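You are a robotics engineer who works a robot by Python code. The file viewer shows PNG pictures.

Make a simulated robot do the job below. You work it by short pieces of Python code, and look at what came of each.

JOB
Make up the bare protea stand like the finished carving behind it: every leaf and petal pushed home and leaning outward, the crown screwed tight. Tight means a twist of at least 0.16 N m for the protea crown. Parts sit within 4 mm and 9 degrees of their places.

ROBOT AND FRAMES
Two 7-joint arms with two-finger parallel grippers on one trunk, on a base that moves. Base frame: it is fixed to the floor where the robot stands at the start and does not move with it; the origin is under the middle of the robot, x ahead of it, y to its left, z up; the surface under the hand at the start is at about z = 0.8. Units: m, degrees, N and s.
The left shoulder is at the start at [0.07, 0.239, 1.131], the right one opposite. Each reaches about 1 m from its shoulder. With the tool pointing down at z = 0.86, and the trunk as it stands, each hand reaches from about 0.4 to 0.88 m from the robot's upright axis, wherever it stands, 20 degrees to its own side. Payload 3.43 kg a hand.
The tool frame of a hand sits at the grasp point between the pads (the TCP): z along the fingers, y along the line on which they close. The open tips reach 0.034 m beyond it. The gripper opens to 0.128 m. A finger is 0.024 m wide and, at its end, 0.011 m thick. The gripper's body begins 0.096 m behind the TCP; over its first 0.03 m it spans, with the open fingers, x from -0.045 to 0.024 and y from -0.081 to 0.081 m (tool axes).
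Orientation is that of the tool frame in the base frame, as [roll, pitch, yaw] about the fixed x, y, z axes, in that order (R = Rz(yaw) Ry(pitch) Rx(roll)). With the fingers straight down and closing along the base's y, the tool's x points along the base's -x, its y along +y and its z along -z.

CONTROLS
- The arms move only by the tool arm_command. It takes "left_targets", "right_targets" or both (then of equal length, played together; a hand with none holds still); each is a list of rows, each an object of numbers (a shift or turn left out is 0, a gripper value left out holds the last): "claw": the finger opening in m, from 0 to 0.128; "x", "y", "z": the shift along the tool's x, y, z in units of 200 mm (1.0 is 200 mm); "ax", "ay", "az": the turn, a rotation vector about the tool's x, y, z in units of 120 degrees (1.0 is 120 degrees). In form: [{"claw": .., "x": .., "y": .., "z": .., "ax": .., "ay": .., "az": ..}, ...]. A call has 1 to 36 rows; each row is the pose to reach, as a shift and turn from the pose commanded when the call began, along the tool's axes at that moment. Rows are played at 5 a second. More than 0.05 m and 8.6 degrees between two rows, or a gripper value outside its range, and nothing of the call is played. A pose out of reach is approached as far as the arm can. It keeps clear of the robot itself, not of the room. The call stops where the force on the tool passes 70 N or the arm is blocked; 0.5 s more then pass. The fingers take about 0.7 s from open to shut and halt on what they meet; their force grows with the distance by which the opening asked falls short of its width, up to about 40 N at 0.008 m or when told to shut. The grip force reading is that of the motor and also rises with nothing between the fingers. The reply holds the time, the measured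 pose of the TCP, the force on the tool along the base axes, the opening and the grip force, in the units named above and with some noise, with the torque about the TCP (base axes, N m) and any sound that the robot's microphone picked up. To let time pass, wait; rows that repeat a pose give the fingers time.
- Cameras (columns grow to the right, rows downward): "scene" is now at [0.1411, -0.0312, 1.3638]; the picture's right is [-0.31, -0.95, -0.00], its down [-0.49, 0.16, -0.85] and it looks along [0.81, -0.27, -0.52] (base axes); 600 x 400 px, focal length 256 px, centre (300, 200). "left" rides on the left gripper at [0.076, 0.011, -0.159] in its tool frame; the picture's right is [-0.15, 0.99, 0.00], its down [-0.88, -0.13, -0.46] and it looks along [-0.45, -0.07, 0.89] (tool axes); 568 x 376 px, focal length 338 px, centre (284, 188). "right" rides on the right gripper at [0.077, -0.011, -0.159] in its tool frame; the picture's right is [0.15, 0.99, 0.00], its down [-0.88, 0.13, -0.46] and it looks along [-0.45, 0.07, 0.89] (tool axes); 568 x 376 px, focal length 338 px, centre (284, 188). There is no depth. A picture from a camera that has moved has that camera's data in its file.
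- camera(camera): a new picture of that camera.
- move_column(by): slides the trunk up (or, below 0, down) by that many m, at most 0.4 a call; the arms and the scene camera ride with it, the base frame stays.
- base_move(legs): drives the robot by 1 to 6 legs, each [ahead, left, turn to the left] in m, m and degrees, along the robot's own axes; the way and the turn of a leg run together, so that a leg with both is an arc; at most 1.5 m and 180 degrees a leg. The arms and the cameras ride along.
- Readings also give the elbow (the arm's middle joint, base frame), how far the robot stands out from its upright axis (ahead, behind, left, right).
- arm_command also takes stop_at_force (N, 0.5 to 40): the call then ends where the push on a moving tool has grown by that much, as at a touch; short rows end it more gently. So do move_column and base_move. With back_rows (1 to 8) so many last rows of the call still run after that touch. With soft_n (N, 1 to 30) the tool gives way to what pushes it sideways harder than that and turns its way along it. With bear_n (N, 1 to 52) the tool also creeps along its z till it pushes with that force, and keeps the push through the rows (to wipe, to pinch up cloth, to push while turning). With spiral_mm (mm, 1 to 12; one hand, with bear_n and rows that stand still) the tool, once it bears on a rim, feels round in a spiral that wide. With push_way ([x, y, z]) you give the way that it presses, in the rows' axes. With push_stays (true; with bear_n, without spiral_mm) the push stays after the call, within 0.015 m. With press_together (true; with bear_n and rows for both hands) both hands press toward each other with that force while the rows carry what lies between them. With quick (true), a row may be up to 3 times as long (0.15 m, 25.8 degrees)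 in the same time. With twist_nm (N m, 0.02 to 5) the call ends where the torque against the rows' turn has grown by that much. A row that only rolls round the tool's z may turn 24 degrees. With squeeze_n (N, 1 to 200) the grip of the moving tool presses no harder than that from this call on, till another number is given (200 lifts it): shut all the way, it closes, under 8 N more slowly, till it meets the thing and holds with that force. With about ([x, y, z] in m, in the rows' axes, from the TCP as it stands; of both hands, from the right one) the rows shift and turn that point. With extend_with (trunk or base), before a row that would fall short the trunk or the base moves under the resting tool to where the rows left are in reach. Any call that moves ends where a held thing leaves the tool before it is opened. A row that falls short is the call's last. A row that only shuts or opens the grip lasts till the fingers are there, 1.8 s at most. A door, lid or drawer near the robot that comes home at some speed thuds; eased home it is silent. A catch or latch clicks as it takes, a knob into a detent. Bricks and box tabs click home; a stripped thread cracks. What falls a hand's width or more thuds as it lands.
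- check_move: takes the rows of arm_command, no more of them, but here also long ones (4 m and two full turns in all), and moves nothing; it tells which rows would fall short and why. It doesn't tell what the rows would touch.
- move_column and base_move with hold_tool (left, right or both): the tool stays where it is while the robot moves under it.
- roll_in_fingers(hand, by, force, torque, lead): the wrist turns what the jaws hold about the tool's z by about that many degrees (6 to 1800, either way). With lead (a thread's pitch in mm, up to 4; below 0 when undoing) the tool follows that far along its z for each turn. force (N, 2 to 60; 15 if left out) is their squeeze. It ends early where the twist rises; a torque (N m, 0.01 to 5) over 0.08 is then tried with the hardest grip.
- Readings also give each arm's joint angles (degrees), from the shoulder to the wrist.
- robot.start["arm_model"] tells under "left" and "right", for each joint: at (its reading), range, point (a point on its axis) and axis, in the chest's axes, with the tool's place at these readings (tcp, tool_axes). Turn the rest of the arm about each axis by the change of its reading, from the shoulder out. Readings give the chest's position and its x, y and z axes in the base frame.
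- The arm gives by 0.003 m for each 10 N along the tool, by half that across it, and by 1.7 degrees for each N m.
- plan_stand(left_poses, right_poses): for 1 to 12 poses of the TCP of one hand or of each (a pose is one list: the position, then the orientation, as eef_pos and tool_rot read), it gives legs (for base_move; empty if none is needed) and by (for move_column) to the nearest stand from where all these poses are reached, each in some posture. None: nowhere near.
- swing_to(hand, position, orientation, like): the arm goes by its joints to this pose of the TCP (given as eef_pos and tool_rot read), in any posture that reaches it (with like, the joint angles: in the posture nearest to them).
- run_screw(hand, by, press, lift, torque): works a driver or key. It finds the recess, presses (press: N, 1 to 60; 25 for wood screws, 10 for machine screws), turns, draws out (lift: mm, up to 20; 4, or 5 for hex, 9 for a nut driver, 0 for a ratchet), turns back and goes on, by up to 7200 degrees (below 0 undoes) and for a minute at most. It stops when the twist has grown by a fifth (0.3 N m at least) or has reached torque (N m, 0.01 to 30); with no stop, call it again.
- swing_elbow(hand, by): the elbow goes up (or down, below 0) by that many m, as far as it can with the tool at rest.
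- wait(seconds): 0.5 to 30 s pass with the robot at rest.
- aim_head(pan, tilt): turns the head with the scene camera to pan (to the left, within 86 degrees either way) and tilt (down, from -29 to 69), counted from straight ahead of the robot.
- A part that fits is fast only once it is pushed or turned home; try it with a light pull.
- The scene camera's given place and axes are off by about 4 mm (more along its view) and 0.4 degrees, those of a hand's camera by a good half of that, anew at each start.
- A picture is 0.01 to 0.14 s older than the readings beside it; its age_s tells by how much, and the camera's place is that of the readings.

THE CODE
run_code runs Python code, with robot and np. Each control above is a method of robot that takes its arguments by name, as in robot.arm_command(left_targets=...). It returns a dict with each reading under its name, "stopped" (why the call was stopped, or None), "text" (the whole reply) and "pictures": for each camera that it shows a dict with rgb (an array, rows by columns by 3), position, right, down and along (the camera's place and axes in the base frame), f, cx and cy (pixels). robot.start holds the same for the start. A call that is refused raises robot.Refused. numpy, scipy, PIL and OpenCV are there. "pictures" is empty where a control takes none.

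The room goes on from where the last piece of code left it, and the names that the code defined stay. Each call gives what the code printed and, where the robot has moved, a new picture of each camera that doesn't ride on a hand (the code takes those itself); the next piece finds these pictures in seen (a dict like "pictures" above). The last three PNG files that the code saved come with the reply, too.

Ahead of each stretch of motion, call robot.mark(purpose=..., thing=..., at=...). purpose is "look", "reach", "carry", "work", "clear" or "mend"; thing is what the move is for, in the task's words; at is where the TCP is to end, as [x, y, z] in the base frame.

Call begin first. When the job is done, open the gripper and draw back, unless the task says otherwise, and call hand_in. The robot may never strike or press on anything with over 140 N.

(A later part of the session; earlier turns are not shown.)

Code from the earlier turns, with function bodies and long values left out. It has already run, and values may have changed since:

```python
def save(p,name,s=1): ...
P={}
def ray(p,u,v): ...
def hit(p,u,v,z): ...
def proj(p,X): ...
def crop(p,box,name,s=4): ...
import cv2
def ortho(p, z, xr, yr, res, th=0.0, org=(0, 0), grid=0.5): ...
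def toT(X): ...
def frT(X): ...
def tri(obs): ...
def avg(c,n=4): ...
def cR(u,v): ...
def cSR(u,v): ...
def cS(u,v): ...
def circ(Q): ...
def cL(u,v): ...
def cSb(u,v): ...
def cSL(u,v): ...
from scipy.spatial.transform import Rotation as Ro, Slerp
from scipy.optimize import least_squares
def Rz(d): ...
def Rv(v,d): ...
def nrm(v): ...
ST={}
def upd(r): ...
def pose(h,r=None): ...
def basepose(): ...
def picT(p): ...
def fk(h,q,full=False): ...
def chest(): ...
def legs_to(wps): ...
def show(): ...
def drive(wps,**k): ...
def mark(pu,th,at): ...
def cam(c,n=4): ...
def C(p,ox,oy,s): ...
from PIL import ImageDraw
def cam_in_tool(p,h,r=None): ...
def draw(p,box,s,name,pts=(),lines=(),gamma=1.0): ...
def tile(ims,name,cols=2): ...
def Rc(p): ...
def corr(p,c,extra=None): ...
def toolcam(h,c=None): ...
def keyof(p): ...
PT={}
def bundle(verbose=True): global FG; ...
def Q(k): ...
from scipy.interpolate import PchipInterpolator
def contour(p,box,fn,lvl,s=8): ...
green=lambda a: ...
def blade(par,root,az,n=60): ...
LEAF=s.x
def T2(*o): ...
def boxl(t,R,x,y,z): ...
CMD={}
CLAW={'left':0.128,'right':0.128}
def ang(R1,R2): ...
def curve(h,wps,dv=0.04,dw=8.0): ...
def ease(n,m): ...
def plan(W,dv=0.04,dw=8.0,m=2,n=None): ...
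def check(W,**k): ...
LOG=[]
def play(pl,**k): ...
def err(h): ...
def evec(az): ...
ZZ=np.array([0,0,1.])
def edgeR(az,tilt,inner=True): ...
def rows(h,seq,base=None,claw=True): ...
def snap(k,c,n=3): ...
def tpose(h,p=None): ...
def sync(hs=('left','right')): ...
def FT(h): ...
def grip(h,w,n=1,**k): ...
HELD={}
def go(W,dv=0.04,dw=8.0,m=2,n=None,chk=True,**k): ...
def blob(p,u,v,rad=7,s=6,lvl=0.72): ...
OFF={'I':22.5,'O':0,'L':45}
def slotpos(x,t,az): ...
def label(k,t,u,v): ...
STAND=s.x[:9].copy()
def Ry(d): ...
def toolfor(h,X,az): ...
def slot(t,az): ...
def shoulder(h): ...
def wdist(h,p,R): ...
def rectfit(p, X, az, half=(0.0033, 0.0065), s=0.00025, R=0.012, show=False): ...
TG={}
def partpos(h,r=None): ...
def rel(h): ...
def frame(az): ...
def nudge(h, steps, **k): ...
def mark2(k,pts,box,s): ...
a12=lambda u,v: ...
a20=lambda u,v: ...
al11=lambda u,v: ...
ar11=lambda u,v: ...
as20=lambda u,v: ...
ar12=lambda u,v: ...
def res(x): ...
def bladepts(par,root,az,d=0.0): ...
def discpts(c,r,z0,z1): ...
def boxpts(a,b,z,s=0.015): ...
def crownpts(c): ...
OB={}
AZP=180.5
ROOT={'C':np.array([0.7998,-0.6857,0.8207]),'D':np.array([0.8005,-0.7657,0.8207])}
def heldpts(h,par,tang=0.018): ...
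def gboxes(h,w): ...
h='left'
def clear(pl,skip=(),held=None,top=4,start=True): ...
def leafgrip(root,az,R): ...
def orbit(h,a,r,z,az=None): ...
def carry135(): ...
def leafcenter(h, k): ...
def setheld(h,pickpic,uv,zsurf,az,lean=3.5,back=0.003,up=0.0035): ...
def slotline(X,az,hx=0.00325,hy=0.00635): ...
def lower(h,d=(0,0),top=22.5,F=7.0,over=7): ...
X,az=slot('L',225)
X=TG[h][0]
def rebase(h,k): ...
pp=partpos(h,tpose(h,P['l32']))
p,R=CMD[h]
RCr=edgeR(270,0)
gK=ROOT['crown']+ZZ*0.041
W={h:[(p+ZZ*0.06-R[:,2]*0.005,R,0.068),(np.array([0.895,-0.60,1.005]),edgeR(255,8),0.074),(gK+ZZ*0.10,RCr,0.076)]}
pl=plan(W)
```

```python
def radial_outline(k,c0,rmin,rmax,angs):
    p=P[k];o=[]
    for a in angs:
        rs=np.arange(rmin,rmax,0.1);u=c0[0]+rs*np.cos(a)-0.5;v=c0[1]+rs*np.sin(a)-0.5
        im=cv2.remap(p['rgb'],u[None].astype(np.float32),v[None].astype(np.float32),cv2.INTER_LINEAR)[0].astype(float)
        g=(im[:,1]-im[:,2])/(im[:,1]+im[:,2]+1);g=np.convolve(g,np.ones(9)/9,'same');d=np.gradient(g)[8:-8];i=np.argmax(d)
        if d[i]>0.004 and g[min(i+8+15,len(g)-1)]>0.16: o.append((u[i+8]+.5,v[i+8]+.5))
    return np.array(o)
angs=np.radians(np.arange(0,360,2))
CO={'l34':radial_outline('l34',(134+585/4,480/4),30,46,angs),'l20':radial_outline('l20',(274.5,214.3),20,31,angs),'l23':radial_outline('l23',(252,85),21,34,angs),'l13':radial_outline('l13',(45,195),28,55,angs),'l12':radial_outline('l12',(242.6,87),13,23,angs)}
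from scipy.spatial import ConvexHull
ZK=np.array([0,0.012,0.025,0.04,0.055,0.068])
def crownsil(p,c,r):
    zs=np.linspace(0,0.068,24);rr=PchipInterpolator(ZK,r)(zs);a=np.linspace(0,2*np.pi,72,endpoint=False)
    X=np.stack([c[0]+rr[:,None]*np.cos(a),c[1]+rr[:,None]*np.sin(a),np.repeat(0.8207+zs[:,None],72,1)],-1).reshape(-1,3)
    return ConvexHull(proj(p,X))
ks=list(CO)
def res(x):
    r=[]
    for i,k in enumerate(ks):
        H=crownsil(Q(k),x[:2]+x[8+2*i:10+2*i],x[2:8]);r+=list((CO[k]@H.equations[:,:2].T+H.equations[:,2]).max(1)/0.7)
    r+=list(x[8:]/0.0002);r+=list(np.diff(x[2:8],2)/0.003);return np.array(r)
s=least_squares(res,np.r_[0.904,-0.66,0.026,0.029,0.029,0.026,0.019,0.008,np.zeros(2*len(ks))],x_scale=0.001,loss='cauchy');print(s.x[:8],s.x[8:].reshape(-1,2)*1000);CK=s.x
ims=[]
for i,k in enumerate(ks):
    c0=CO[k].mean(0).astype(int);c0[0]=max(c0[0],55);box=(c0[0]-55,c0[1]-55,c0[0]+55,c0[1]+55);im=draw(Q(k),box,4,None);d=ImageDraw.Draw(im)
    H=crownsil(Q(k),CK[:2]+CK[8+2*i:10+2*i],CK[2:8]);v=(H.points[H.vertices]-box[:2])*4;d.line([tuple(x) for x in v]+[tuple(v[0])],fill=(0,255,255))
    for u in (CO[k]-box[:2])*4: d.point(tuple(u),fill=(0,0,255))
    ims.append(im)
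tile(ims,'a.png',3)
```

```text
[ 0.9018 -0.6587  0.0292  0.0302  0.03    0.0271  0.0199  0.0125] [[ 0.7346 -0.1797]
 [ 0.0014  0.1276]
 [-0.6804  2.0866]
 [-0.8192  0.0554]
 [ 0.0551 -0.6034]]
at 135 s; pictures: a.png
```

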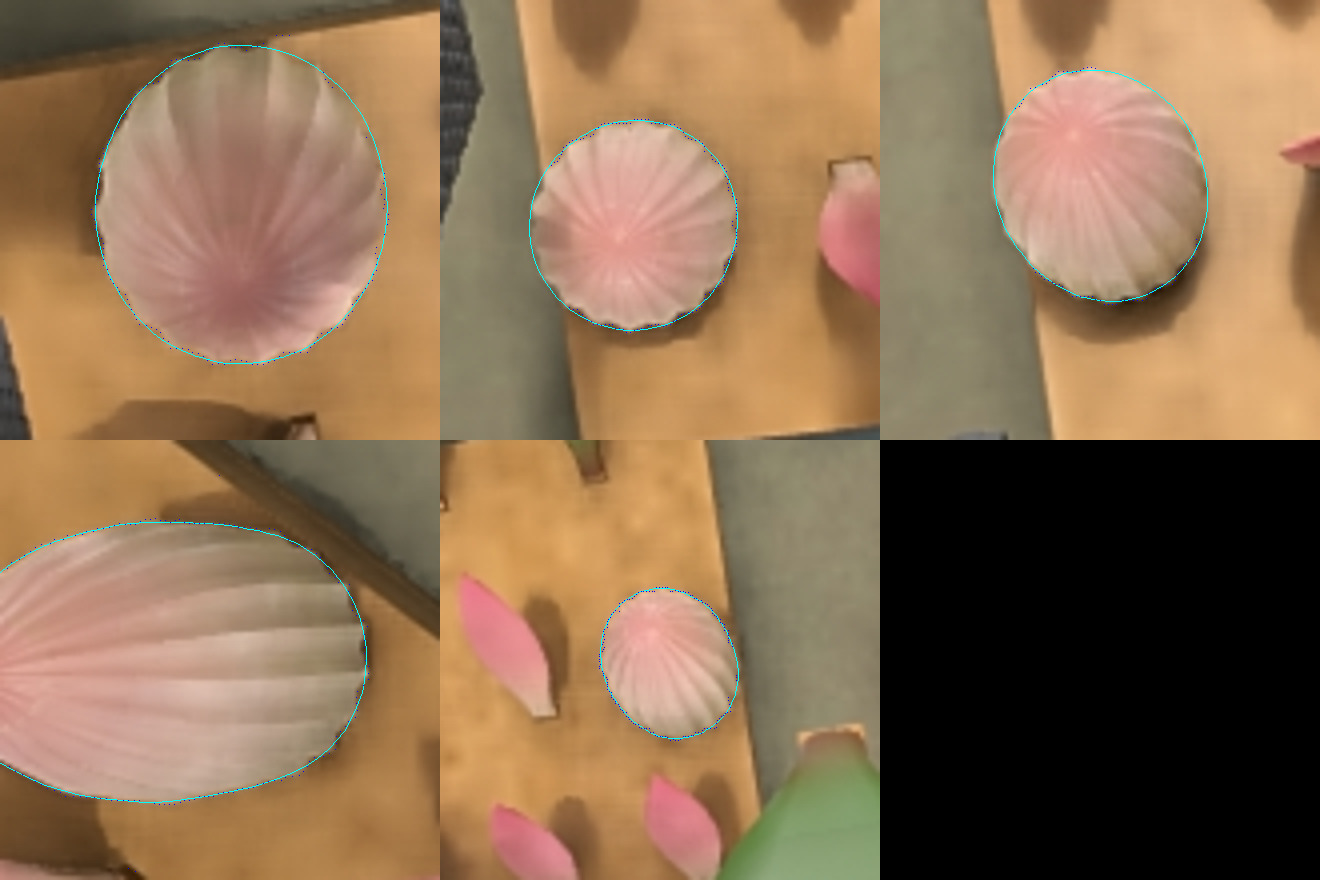

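```python
p,R=tpose(h,P['l34']);print((p-CMD[h][0])*1000,(pose(h)[0]-CMD[h][0])*1000)
CMD[h]=(p,CMD[h][1])
ROOT['crown'][:2]=CK[:2]+CK[8:10];gK=ROOT['crown']+ZZ*0.041
go({h:[(gK,RCr,0.074)]},dv=0.025);print(err(h))
snap('l35','left',6)
def crown_overlay(k,base,name,box=(184,70,384,270)):
    im=draw(Q(k),box,5,None,pts=[base+ZZ*0.074],gamma=.8);d=ImageDraw.Draw(im)
    zs=np.linspace(0,0.068,24);rr=PchipInterpolator(ZK,CK[2:8])(zs);a=np.linspace(0,2*np.pi,72,endpoint=False)
    X=np.stack([base[0]+rr[:,None]*np.cos(a),base[1]+rr[:,None]*np.sin(a),np.repeat(base[2]+zs[:,None],72,1)],-1).reshape(-1,3);H=ConvexHull(proj(Q(k),X))
    v=(H.points[H.vertices]-box[:2])*5;d.line([tuple(x) for x in v]+[tuple(v[0])],fill=(0,255,255));im.save(name)
t,R=tpose(h,P['l35']);crown_overlay('l35',t+R[:,2]*0.041,'a.png')
```

```text
[ 1.8067  1.6788 -1.8081] [ 1.1057  0.9688 -2.2   ]
["left joints allow a turn about the tool's z of: [160.0, -190.0]"]
err mm [ 1.  -0.6  1.6] deg [ 0.3 -0.1 -0.2]
at 137 s; pictures: scene, a.png
```

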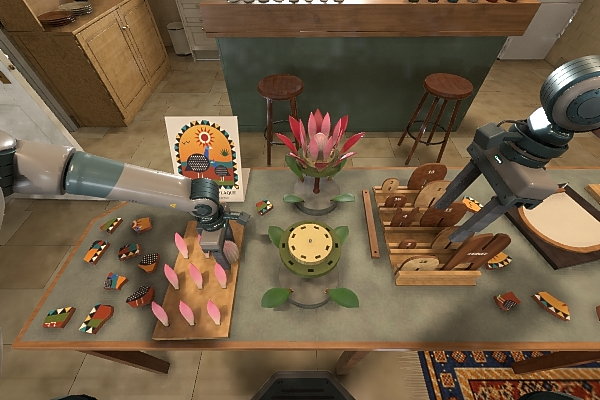

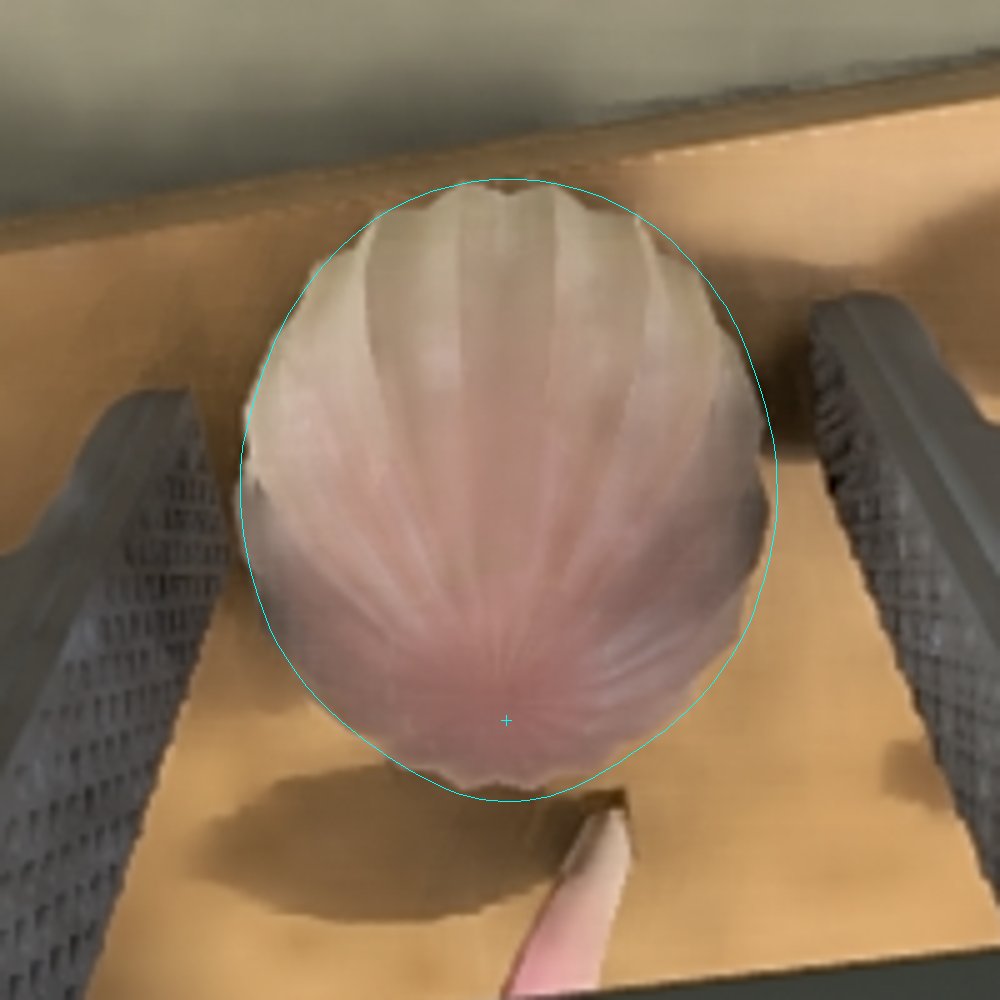

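```python
grip(h,0.0,squeeze_n=30);print(ST['left_grip_width'],*FT(h))
snap('l36','left',3)
del OB['crown']
SC=np.r_[STAND[:2],STAND[4]]
mark('carry','protea crown',SC+ZZ*0.05)
go({h:[(gK+ZZ*0.02,RCr)]},dv=0.01,m=1,stop_at_force=8);assert not ST['stopped']
W={h:[(gK+[0,0.01,0.11],Rz(20)@RCr),(np.array([0.925,-0.57,1.085]),Rz(70)@RCr),(np.r_[SC[0]-0.01,SC[1]-0.03,1.095],Rz(115)@RCr),(SC+ZZ*(0.041+0.022),Rz(135)@RCr)]}
cl=clear(plan(W),held={h:crownpts(np.zeros(3))*[1,1,-1]+[0,0,0.041]},top=6,skip=['board']);print(cl);assert cl[0][0]>8
go(W);print(err(h),*FT(h))
snap('l37','left',6);snap('s37','scene',4)
draw(Q('l37'),(134,20,434,270),4,'a.png',lines=[slotline(*slot(t,OFF[t]+45*i)) for t in 'IO' for i in range(8)])
```

```text
0.0574 [ 0.7989 -0.1086  1.8   ] [0.0444 0.0503 0.01  ]
["left joints allow a turn about the tool's z of: [160.0, -190.0]"]
[(21, 'l', 'k32', 'part', 1), (22, 'l', 'stand', 'part', 19), (28, 'l', 'k23', 'fin+', 2), (55, 'l', 'k22', 'fin+', 0), (86, 'l', 'k31', 'part', 0), (91, 'l', 'L225', 'part', 3)]
["left joints allow a turn about the tool's z of: [320.0, -20.0]"]
err mm [-1.2 -0.7  2. ] deg [ 0.35 -0.21 -0.1 ] [-0.3905  0.1658 -1.    ] [ 0.0223 -0.0018  0.01  ]
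at 143 s; pictures: scene, a.png
```

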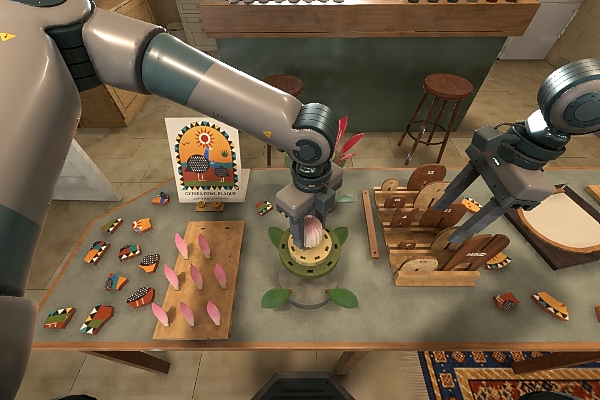

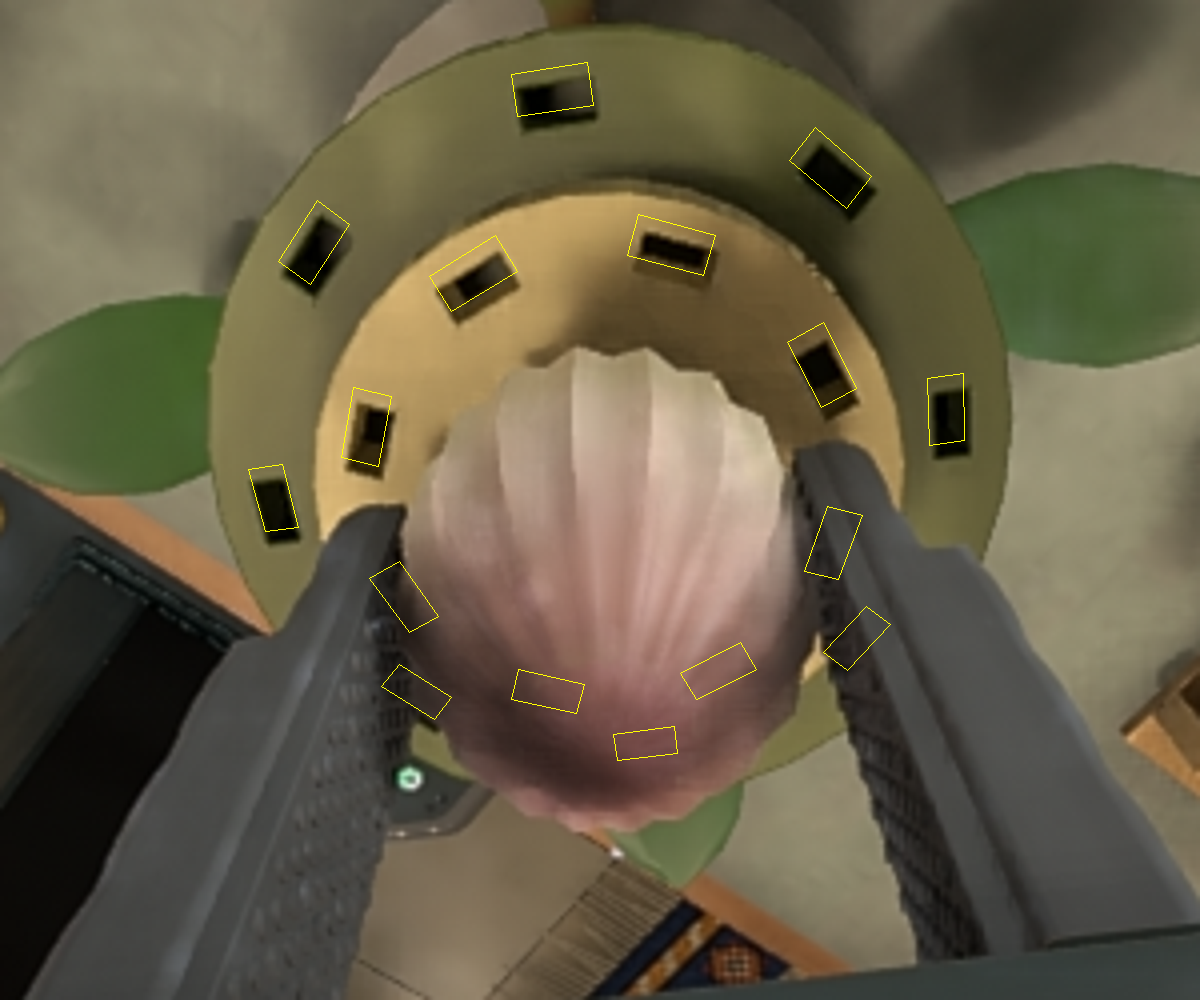

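```python
from scipy.ndimage import gaussian_filter, uniform_filter1d, shift as ndshift
def findslot(p,X,az,search=0.004,hx=0.00325,hy=0.00635,edges=(1,1,1,1)):
    s=0.0001;im,g=rectfit(p,X,az,s=s,R=hy+search+0.0015);L=np.log(im.astype(float)[...,:2].mean(2)+12);L=gaussian_filter(L,2.0)
    gx,gy=np.gradient(L);cap=0.06;gx=np.clip(gx,-cap,cap);gy=np.clip(gy,-cap,cap)
    ex=uniform_filter1d(gx,int(2*hy/s*0.8),axis=1);ey=uniform_filter1d(gy,int(2*hx/s*0.7),axis=0);a=int(round(hx/s));b=int(round(hy/s))
    E=[np.roll(ex,-a,0),-np.roll(ex,a,0),np.roll(ey,-b,1),-np.roll(ey,b,1)]
    Rr=sum(w*np.sign(e)*np.sqrt(np.abs(e)) for w,e in zip(edges,E));c=len(g)//2;n=int(search/s);sub=Rr[c-n:c+n+1,c-n:c+n+1];i,j=np.unravel_index(np.argmax(sub),sub.shape)
    M=frame(az);ii,jj=c-n+i,c-n+j
    return X+M[0]*g[ii]+M[1]*g[jj],min(e[ii,jj] for w,e in zip(edges,E) if w)
def fitstand(k,slots,search=0.004,thr=0.006,verbose=True,zsig=0.003):
    p=Q(k);o=[]
    for t,a in slots:
        X,az=slot(t,a);u,v=proj(p,X)
        if not(12<u<556 and 8<v<300): continue
        Y,sc=findslot(p,X,az,search)
        if sc>thr: o.append((t,a,proj(p,Y),sc))
    def res(x):
        S_=STAND.copy();S_[:2]+=x[:2];S_[2]+=x[3];S_[[4,6,8]]+=x[2]
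        return np.r_[np.ravel([(proj(p,slotpos(S_,t,a))-uv)/0.25 for t,a,uv,_ in o]),x[2]/zsig,x[3]/0.7,x[:2]/0.005]
    s=least_squares(res,np.zeros(4),x_scale=[.001,.001,.001,1],loss='cauchy');r=res(s.x)[:-4].reshape(-1,2)*0.25
    good=np.linalg.norm(r,axis=1)<0.8
    if verbose: print(k,'dxyz mm',(s.x[:3]*1000).round(2),'dyaw',s.x[3].round(2),'n',good.sum(),'/',len(o),'rms',np.sqrt((r[good]**2).mean()).round(2))
    S_=STAND.copy();S_[:2]+=s.x[:2];S_[2]+=s.x[3];S_[[4,6,8]]+=s.x[2]
    return S_,[(t,a,rr.round(2),round(sc,3)) for (t,a,_,sc),rr in zip(o,r)]
ALL=[(t,OFF[t]+45*i) for t in 'IO' for i in range(8)]
S37,det=fitstand('l37',ALL);print(det)
tile([draw(Q(k),(224,95,354,165),8,None,gamma=.8) for k in['l36','l37']],'a.png',1)
```

```text
l37 dxyz mm [1.41 1.96 1.03] dyaw -0.21 n 8 / 12 rms 0.24
[('I', 112.5, array([4.39, 0.01]), np.float64(0.007)), ('I', 157.5, array([-0.1 ,  0.04]), np.float64(0.06)), ('I', 202.5, array([ 0.16, -0.02]), np.float64(0.025)), ('I', 247.5, array([ 0.07, -0.14]), np.float64(0.06)), ('I', 292.5, array([-0.07, -0.01]), np.float64(0.06)), ('I', 337.5, array([3.15, 0.33]), np.float64(0.006)), ('O', 90, array([ 2.11, -1.54]), np.float64(0.007)), ('O', 135, array([-0.02, -0.38]), np.float64(0.06)), ('O', 180, array([-0.69,  0.34]), np.float64(0.06)), ('O', 225, array([0.07, 1.  ]), np.float64(0.041)), ('O', 270, array([-0.27, -0.21]), np.float64(0.051)), ('O', 315, array([0.08, 0.06]), np.float64(0.06))]
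at 143 s; pictures: a.png
```

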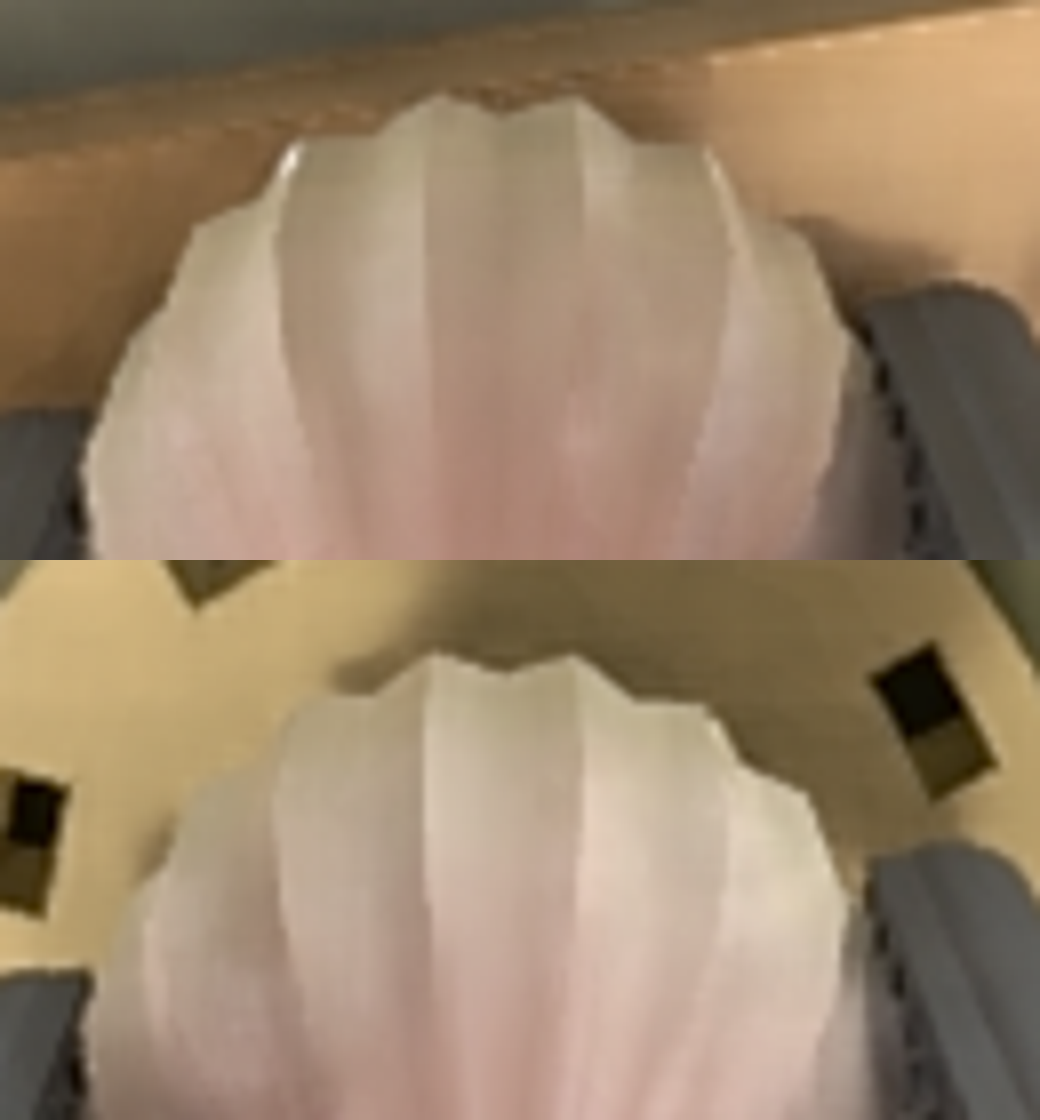

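```python
tips=np.array([(197,222),(300,139),(437,93),(575,96),(707,146),(806,233)])/8+[224,95]
zb=np.mean([tpose(h,P[k])[0][2] for k in['l35','l36']]+[P[k]['meas'][h][0][2] for k in['l35','l36']])-0.8207;print(zb)
t=toolcam(h)
for z in(zb-0.001,zb,zb+0.001):
    f=lambda x:np.ravel(proj(t,[[x[0]+x[2]*np.cos(x[3]+i*np.pi/8),x[1]+x[2]*np.sin(x[3]+i*np.pi/8),z] for i in range(6)])-tips)
    s=least_squares(f,[0,0,0.029,-0.9],x_scale=[.001,.001,.001,.1]);print(z,s.x,np.abs(s.fun).max())
```

```text
0.04274972548713629
0.04174972548713629 [ 0.0023  0.0006  0.0273 -0.8178] 1.402805560117983
0.04274972548713629 [ 0.002   0.0005  0.0274 -0.8178] 1.4028055123557976
0.04374972548713629 [ 0.0016  0.0005  0.0275 -0.8178] 1.4028055262746477
at 143 s; pictures: none, as the robot has not moved
```

```python
for n in(16,17,18,20):
  for sl_ in(slice(0,6),slice(1,5)):
    T_=tips[sl_];i0=sl_.start
    f=lambda x:np.ravel(proj(t,[[x[0]+x[2]*np.cos(x[3]+i*2*np.pi/n),x[1]+x[2]*np.sin(x[3]+i*2*np.pi/n),zb] for i in range(i0,i0+len(T_))])-T_)
    s=least_squares(f,[0,0,0.029,-0.9],x_scale=[.001,.001,.001,.1]);print(n,len(T_),s.x,np.abs(s.fun).max().round(2))
p,R=tpose(h,P['l37']);crown_overlay('l37',p+R[:,2]*zb,'a.png',box=(184,60,384,260))
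draw(Q('l20'),(244,184,304,244),14,'b.png')
```

```text
16 6 [ 0.002   0.0005  0.0274 -0.8178] 1.4
16 4 [ 0.0017  0.0005  0.0272 -0.818 ] 0.42
17 6 [ 0.0002  0.0002  0.0288 -0.7601] 0.8
17 4 [-0.      0.0002  0.0288 -0.7603] 0.37
18 6 [-0.0015 -0.      0.0303 -0.7088] 0.33
18 4 [-0.0017 -0.0001  0.0304 -0.709 ] 0.34
20 6 [-0.0049 -0.0006  0.0331 -0.6216] 0.72
20 4 [-0.0051 -0.0006  0.0336 -0.6218] 0.33
at 143 s; pictures: a.png, b.png
```

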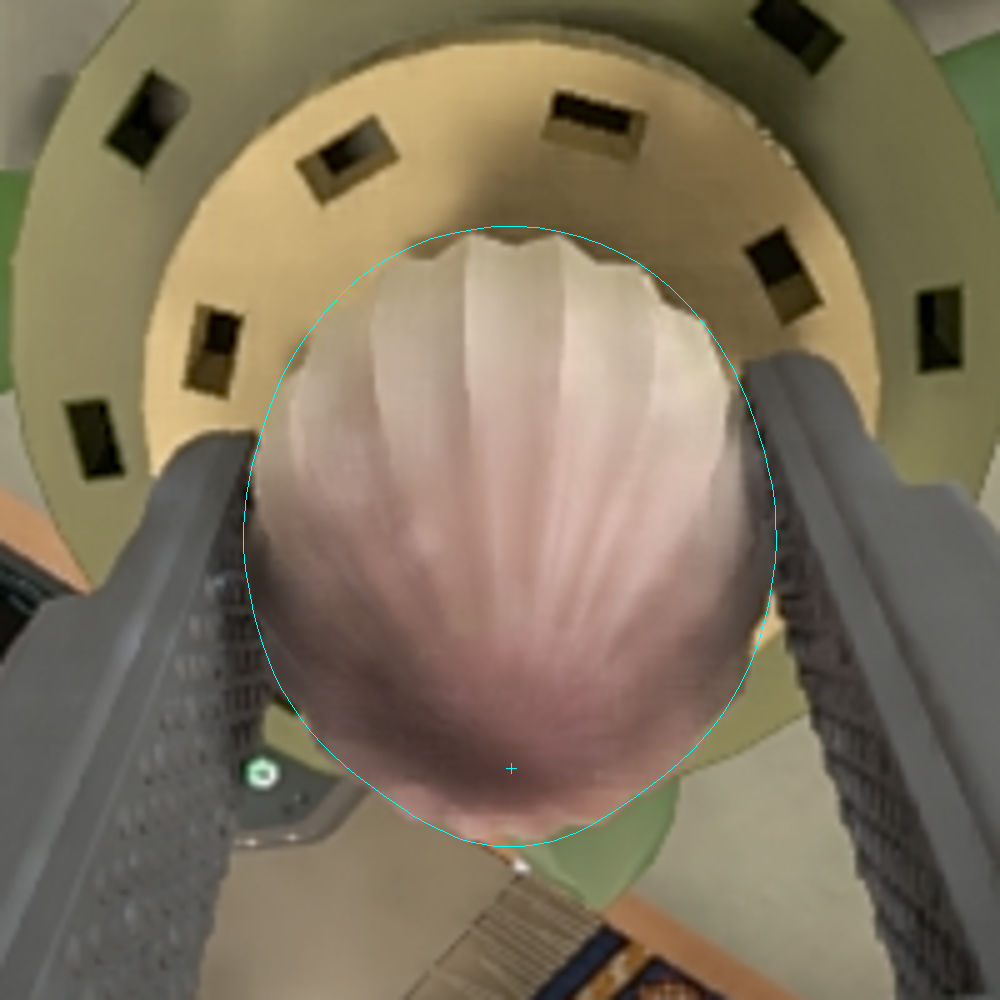

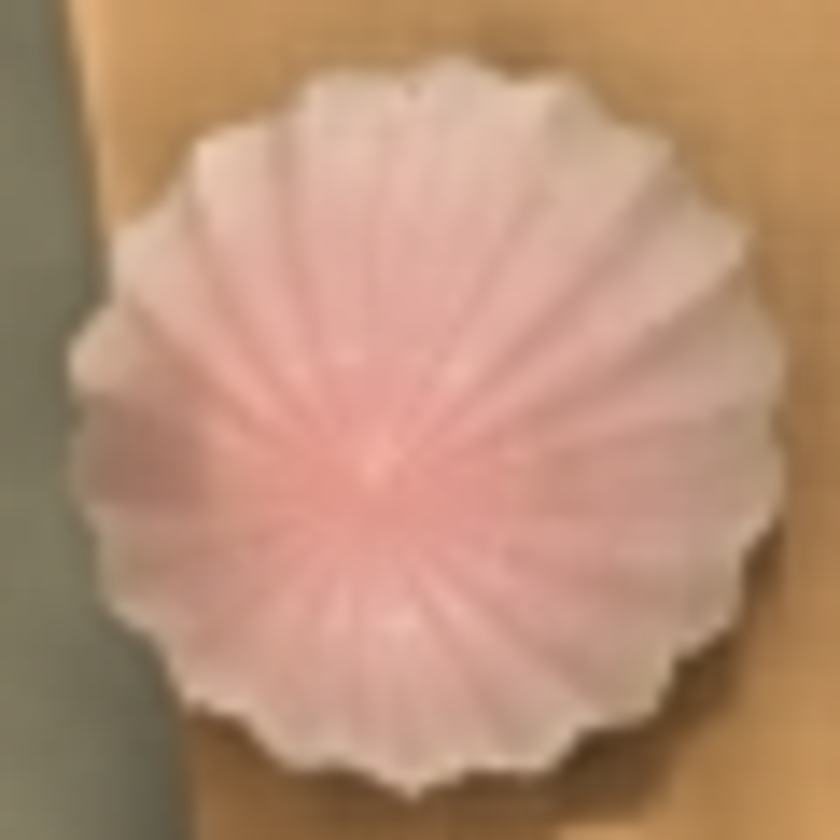

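```python
HELD[h]=dict(g=np.array([-0.0008,0,0.0425]),Rg=(Rz(135)@RCr).T)
SC=np.r_[S37[:2],S37[4]];TG[h]=(SC,0.0)
rebase(h,'l37');print(rel(h))
mark('carry','protea crown',SC+ZZ*0.05)
go({h:[toolfor(h,SC+ZZ*0.015,0)]},dv=0.005,m=1);print(rel(h))
snap('l38','left',4);S38,det=fitstand('l38',ALL,thr=0.015)
d=(np.r_[S38[:2],S38[4]]-partpos(h,tpose(h,P['l38'])))*1000;print(d)
```

```text
part(cam) [-2.8 -2.3 22.8] part(eef) [-1.8 -1.8 21.4] cmd [-2.8 -2.3 22.8] F [-0.4  0.2 -1. ] T [ 0.02 -0.    0.01] w 0.0574
["left joints allow a turn about the tool's z of: [320.0, -20.0]"]
part(cam) [ 2.2  0.  15.3] part(eef) [ 0.8 -0.6 12.1] cmd [ 0.  0. 15.] F [ 0.7 -0.4 -0.9] T [0.01 0.04 0.  ] w 0.0574
l38 dxyz mm [2.76 1.73 2.21] dyaw -0.17 n 8 / 9 rms 0.23
[ -0.8179  -0.277  -14.1424]
at 144 s; pictures: scene
```

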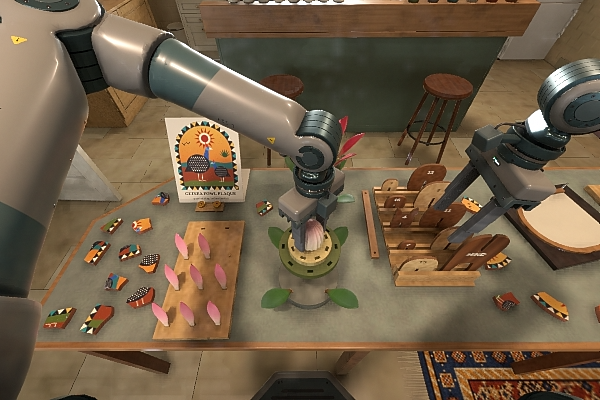

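```python
def crownrel(k):
    snap(k,'left',4);S_,det=fitstand(k,ALL,thr=0.015,search=0.005);t,R=tpose(h,P[k])
    d=(partpos(h,(t,R))-np.r_[S_[:2],S_[4]])*1000;print('foot - centre',d.round(2),'tilt',np.degrees(R[:2,2]).round(2),'F',*FT(h));return S_,d
nudge(h,[(-0.7,-0.25,-z) for z in np.arange(0.8,16,0.8)],stop_at_force=3.0)
S39,d=crownrel('l39');snap('s39','scene',6)
u,v=proj(Q('s39'),SC).astype(int)
tile([draw(Q('l39'),(184,60,384,260),3,None),draw(Q('s39'),(u-30,v-35,u+30,v+25),10,None)],'a.png')
```

```text
STOPPED stopped in row 13 (left hand): the force on the tool changed by as much as was asked; the commanded pose now lies on the row's line, as far along as the tool got
["left joints allow a turn about the tool's z of: [320.0, -20.0]", "stopped in row 13 (left hand): the force on the tool changed by as much as was asked; the commanded pose now lies on the row's line, as far along as the tool got"]
l39 dxyz mm [1.11 1.88 0.43] dyaw -0.25 n 9 / 10 rms 0.28
foot - centre [-0.15 -0.13  5.36] tilt [-0.18 -0.12] F [-0.8897 -0.4673  0.5   ] [-0.0761  0.0016 -0.04  ]
at 147 s; pictures: scene, a.png
```

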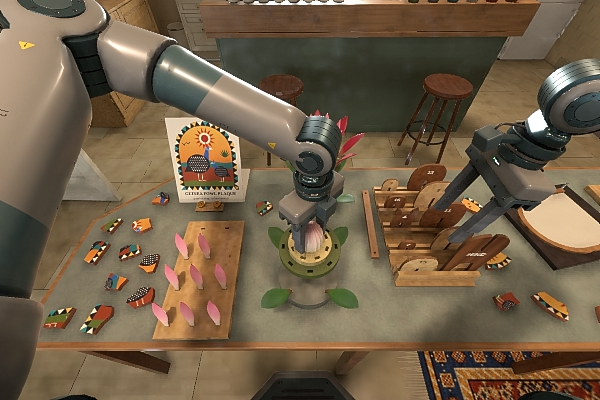

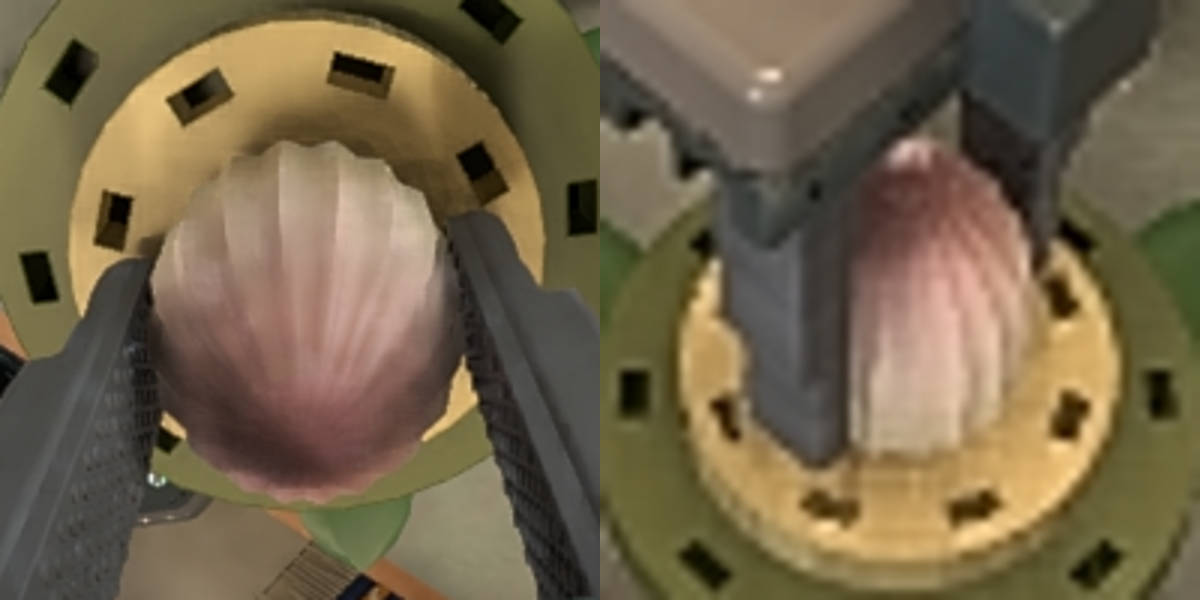

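```python
def twist(h,deg,step,**k):
    n=int(np.ceil(abs(deg)/step));r=upd(robot.arm_command(**{h+'_targets':[dict(az=float(deg*(i+1)/n/120)) for i in range(n)]},**k));LOG.append(r['text']);sync([h])
    print([l for l in r['text'].split('\n') if not l.startswith(('time','left_','right_','trunk tr','robot x','stands','chest','head pan'))],ST[h+'_joint angles'][-1]);return r
mark('work','protea crown',SC+ZZ*0.043)
twist(h,150,15,bear_n=4,twist_nm=0.15)
S40,d=crownrel('l40')
draw(Q('l40'),(134,20,434,270),3,'a.png')
```

```text
["left joints allow a turn about the tool's z of: [170.0, -170.0]"] 0.8
l40 dxyz mm [ 0.39 -0.22  0.06] dyaw -0.35 n 6 / 7 rms 0.1
foot - centre [0.06 0.16 4.74] tilt [0.09 0.02] F [-2.6458 -2.7946  2.4   ] [ 0.013  -0.0055  0.08  ]
at 150 s; pictures: scene, a.png
```

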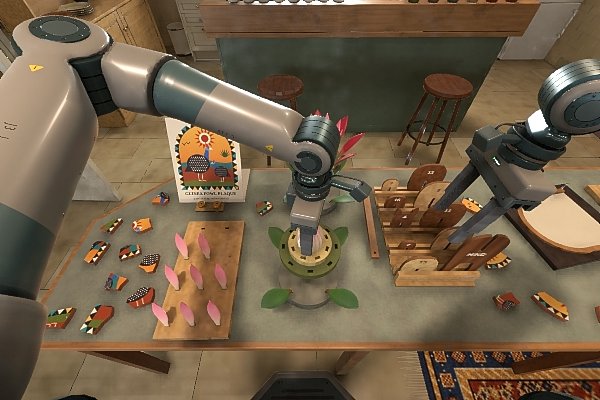

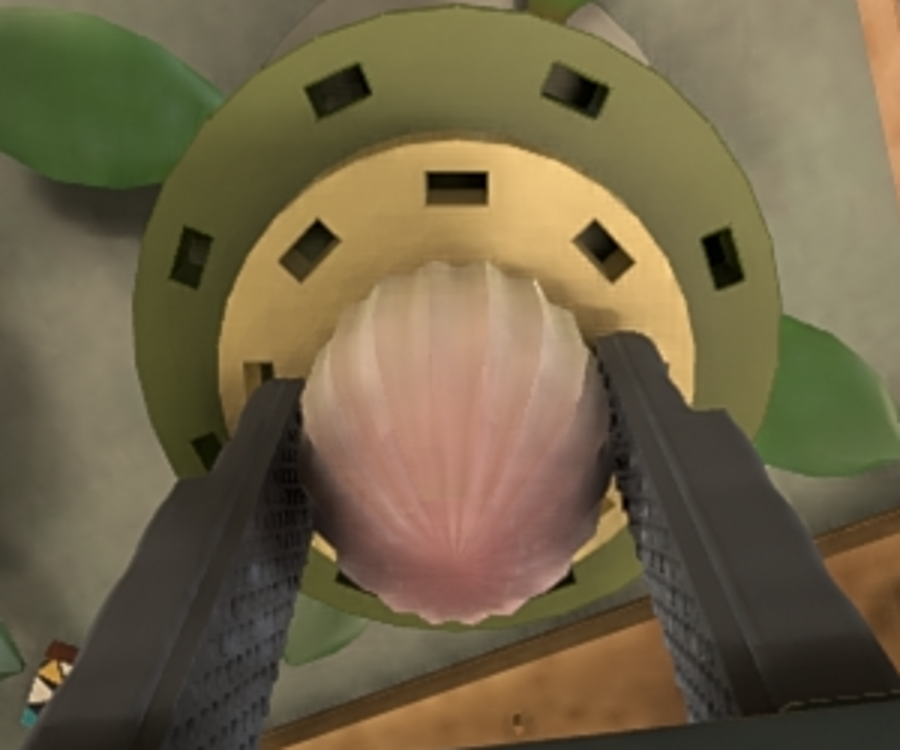

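```python
def twist2(h,deg,step,g,shift=(0,0,0),**k):
    n=int(np.ceil(abs(deg)/step));p,R=CMD[h];c=p+R@g;seq=[]
    for i in range(n):
        Ri=R@Rz(deg*(i+1)/n);seq.append((c+np.array(shift)*min(1,(i+1)/3)-Ri@g,Ri,0))
    r=upd(robot.arm_command(**{h+'_targets':rows(h,seq,claw=False)},**k));LOG.append(r['text']);sync([h])
    print([l for l in r['text'].split('\n') if not l.startswith(('time','left_','right_','trunk tr','robot x','stands','chest','head pan'))],ST[h+'_joint angles'][-1]);return r
try: twist2(h,165,15,np.array([-0.0007,0,0]),(-0.0004,-0.0004,0),bear_n=4,twist_nm=0.15)
except robot.Refused as e:
    print(e);twist2(h,165,8.4,np.array([-0.0007,0,0]),(-0.0004,-0.0004,0),bear_n=4,twist_nm=0.15)
S41,d=crownrel('l41')
```

```text
["left joints allow a turn about the tool's z of: [0.0, -330.0]"] -164.9
l41 dxyz mm [1.55 0.95 0.46] dyaw -0.21 n 9 / 9 rms 0.23
foot - centre [-0.03  0.02  4.28] tilt [0.03 0.34] F [-0.088  3.955  1.9  ] [ 0.026  -0.0111  0.06  ]
at 153 s; pictures: scene
```

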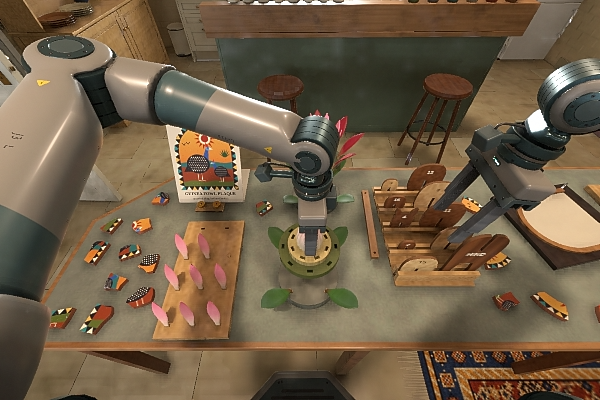

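```python
t,R=tpose(h,P['l41']);F,_=FT(h)
print((np.r_[S41[:2],0]-np.r_[t[:2],0])*1000,F)
# offset of the stud axis from the commanded tool axis: seen offset plus the arm's give under the side force
off=np.r_[S41[:2]-t[:2],0]+np.r_[F[:2],0]*0.00015
grip(h,0.068,squeeze_n=200)
p,R=CMD[h];Rv0=edgeR(np.degrees(np.arctan2(-R[1,0],-R[0,0])),0)
seq=[(p+off*min(1,(i+1)/4)+ZZ*0.0005*min(1,(i+1)/4),Rv0@Rz(-20*(i+1)),0.068) for i in range(16)]
try: play({h:seq})
except robot.Refused as e: print(e)
snap('l42','left',4);S42,det=fitstand('l42',ALL,thr=0.015,search=0.005);t,R=tpose(h,P['l42']);print('tcp - centre',(t+R[:,2]*0.02-np.r_[S42[:2],S42[4]])*1000,ST['left_joint angles'])
draw(Q('l42'),(134,20,434,270),3,'a.png')
```

```text
[0.0581 1.0326 0.    ] [-0.088  3.955  1.9  ]
["left joints allow a turn about the tool's z of: [320.0, -10.0]"]
l42 dxyz mm [ 2.72  2.2  -0.8 ] dyaw -0.35 n 9 / 9 rms 0.21
tcp - centre [-1.1625 -1.1905 26.0032] [96.2, 13.3, -102.4, 119.3, -90.2, 78.0, 156.0]
at 157 s; pictures: scene, a.png
```

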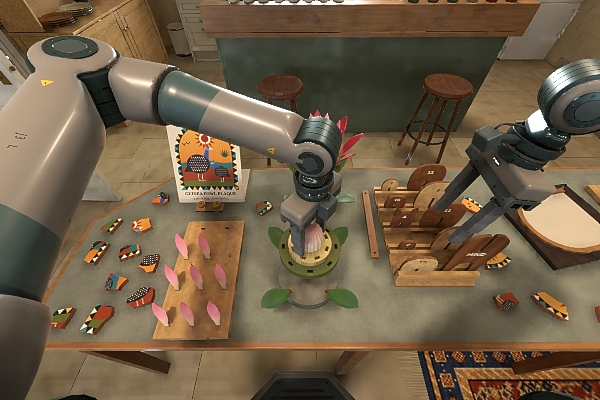

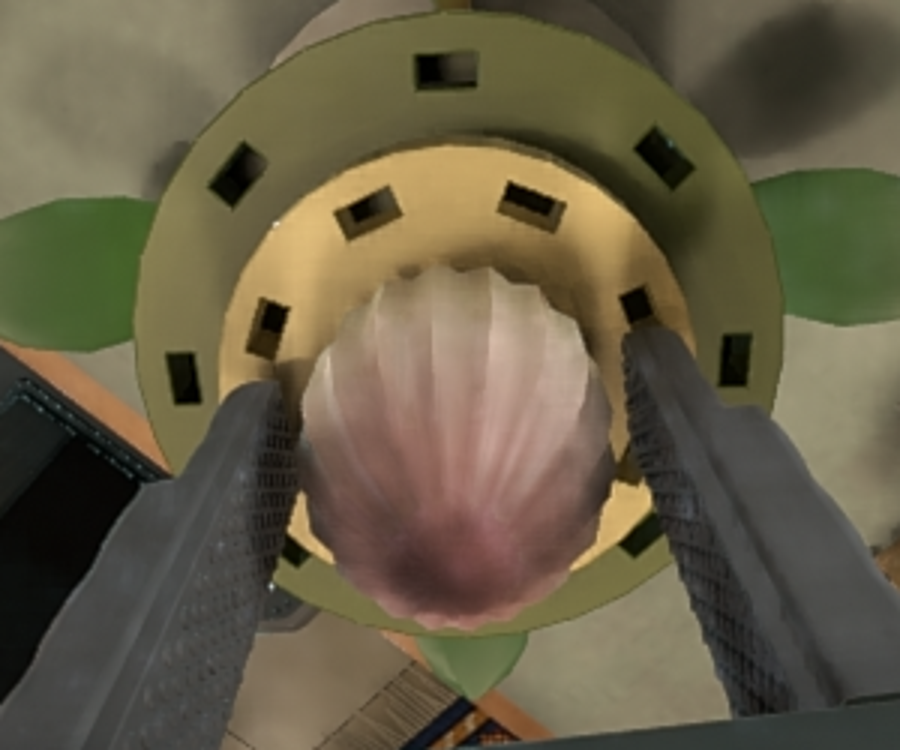

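```python
nudge(h,[(0.3,0.3,0)])
r=upd(robot.roll_in_fingers(hand='left',by=1500,force=15,torque=0.22,lead=1.25));LOG.append(r['text']);sync([h]);CLAW[h]=ST['left_grip_width']
print(r['text'])
snap('l43','left',4);S43,det=fitstand('l43',ALL,thr=0.015,search=0.005);t,R=tpose(h,P['l43']);print('tcp - centre',(t-np.r_[S43[:2],S43[4]])*1000)
draw(Q('l43'),(134,20,434,270),3,'a.png',lines=[slotline(*slot(t,OFF[t]+45*i)) for t in 'IO' for i in range(8)])
```

```text
["left joints allow a turn about the tool's z of: [320.0, -10.0]"]
time: 205.9
left_eef_pos: [0.7414, -0.752, 1.0591]
left_tool_rot: [179.9, 0.9, 44.6]
left_force: [-1.6, -0.1, -0.5]
left_mean force: [0.22, -0.14, -0.18]
left_wrist_torque: [0.02, -0.01, -0.01]
left_grip_width: 0.0726
left_grasp_force: 0.0
left_joint angles: [82.6, 14.3, -87.9, 119.3, -96.4, 94.6, -8.6]
left_elbow: [0.5732, -1.0392, 1.2787]
right_eef_pos: [0.8621, -0.505, 1.1494]
right_tool_rot: [179.9, -10.4, -111.5]
right_force: [-1.0, -0.1, -0.6]
right_mean force: [-0.14, 0.1, -0.05]
right_wrist_torque: [0.0, -0.01, -0.04]
right_grip_width: 0.0659
right_grasp_force: 0.1
right_joint angles: [123.4, 66.2, -120.2, 134.7, -75.7, 72.3, -27.3]
right_elbow: [1.1487, -0.2723, 1.4273]
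trunk travel left (down, up): [-0.811, 0.129]
robot x, y, heading: [1.1477, -0.9363, 157.7]
stands out: [0.564, 0.299, 0.377, 0.7]
chest position: [1.1401, -0.9334, 1.3306]
chest axes: [[-0.9263, 0.3768, -0.0036], [-0.3768, -0.9263, 0.0015], [-0.0028, 0.0027, 1.0]]
head pan, tilt: [0.0, 49.9]
fingers rolled: 735.0
strokes: 6
stopped: the twist at the wrist rose to the torque asked for
l43 dxyz mm [ 0.86 -1.67  0.97] dyaw -0.36 n 8 / 8 rms 0.27
tcp - centre [ 0.2773  1.4725 44.3589]
at 206 s; pictures: scene, a.png
```

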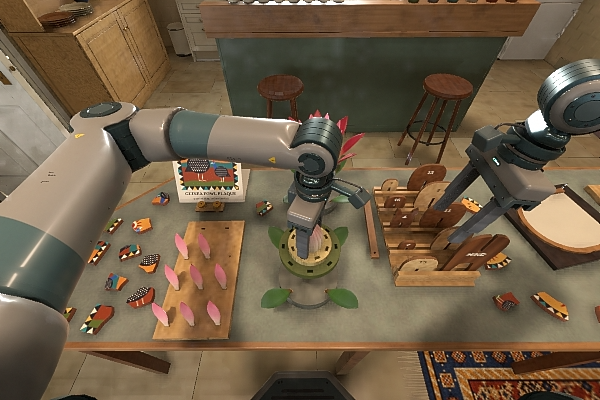

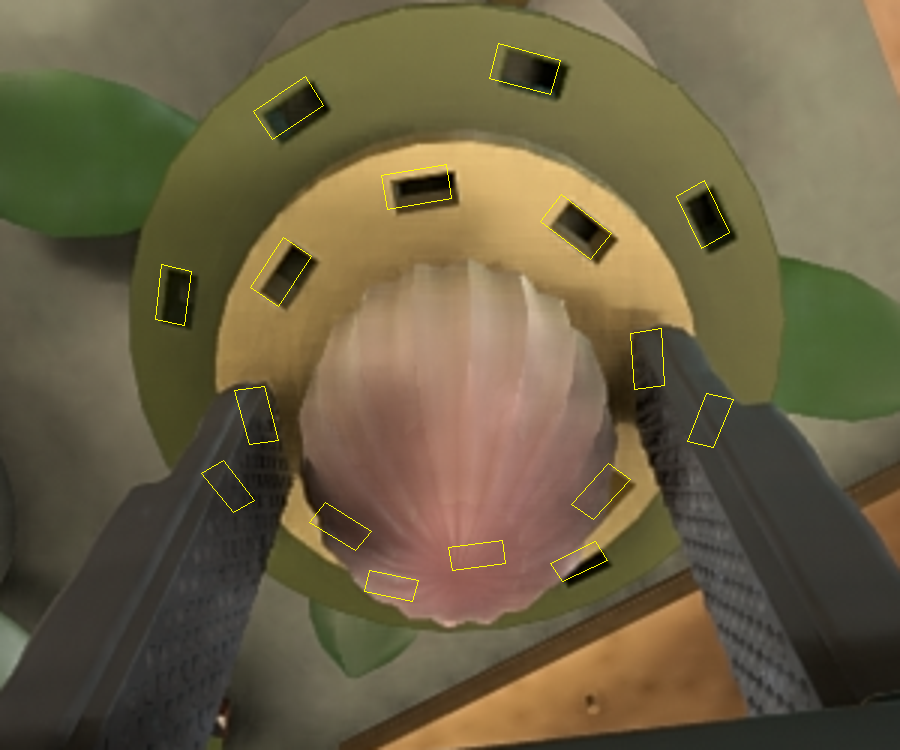

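```python
grip(h,0.0,squeeze_n=25);print(ST['left_grip_width'],*FT(h));q0=ST['left_joint angles'][-1]
twist(h,25,0.7,twist_nm=0.26);print(*FT(h),ST['left_joint angles'][-1]-q0)
snap('l44','left',4);S44,det=fitstand('l44',ALL,thr=0.015,search=0.005)
draw(Q('l44'),(134,20,434,270),3,'a.png')
```

```text
0.0566 [ 0.5422 -1.0752  3.3   ] [ 0.0296  0.0335 -0.01  ]
["left joints allow a turn about the tool's z of: [160.0, -180.0]", 'stopped in row 4 (left hand): the torque grew by the amount asked; the commanded pose is now the measured one'] -9.6
[-0.0927 -0.0375  0.    ] [ 0.0629  0.0578 -0.21  ] -0.9000000000000004
l44 dxyz mm [ 0.49 -1.78  0.69] dyaw -0.38 n 7 / 8 rms 0.23
at 208 s; pictures: scene, a.png
```

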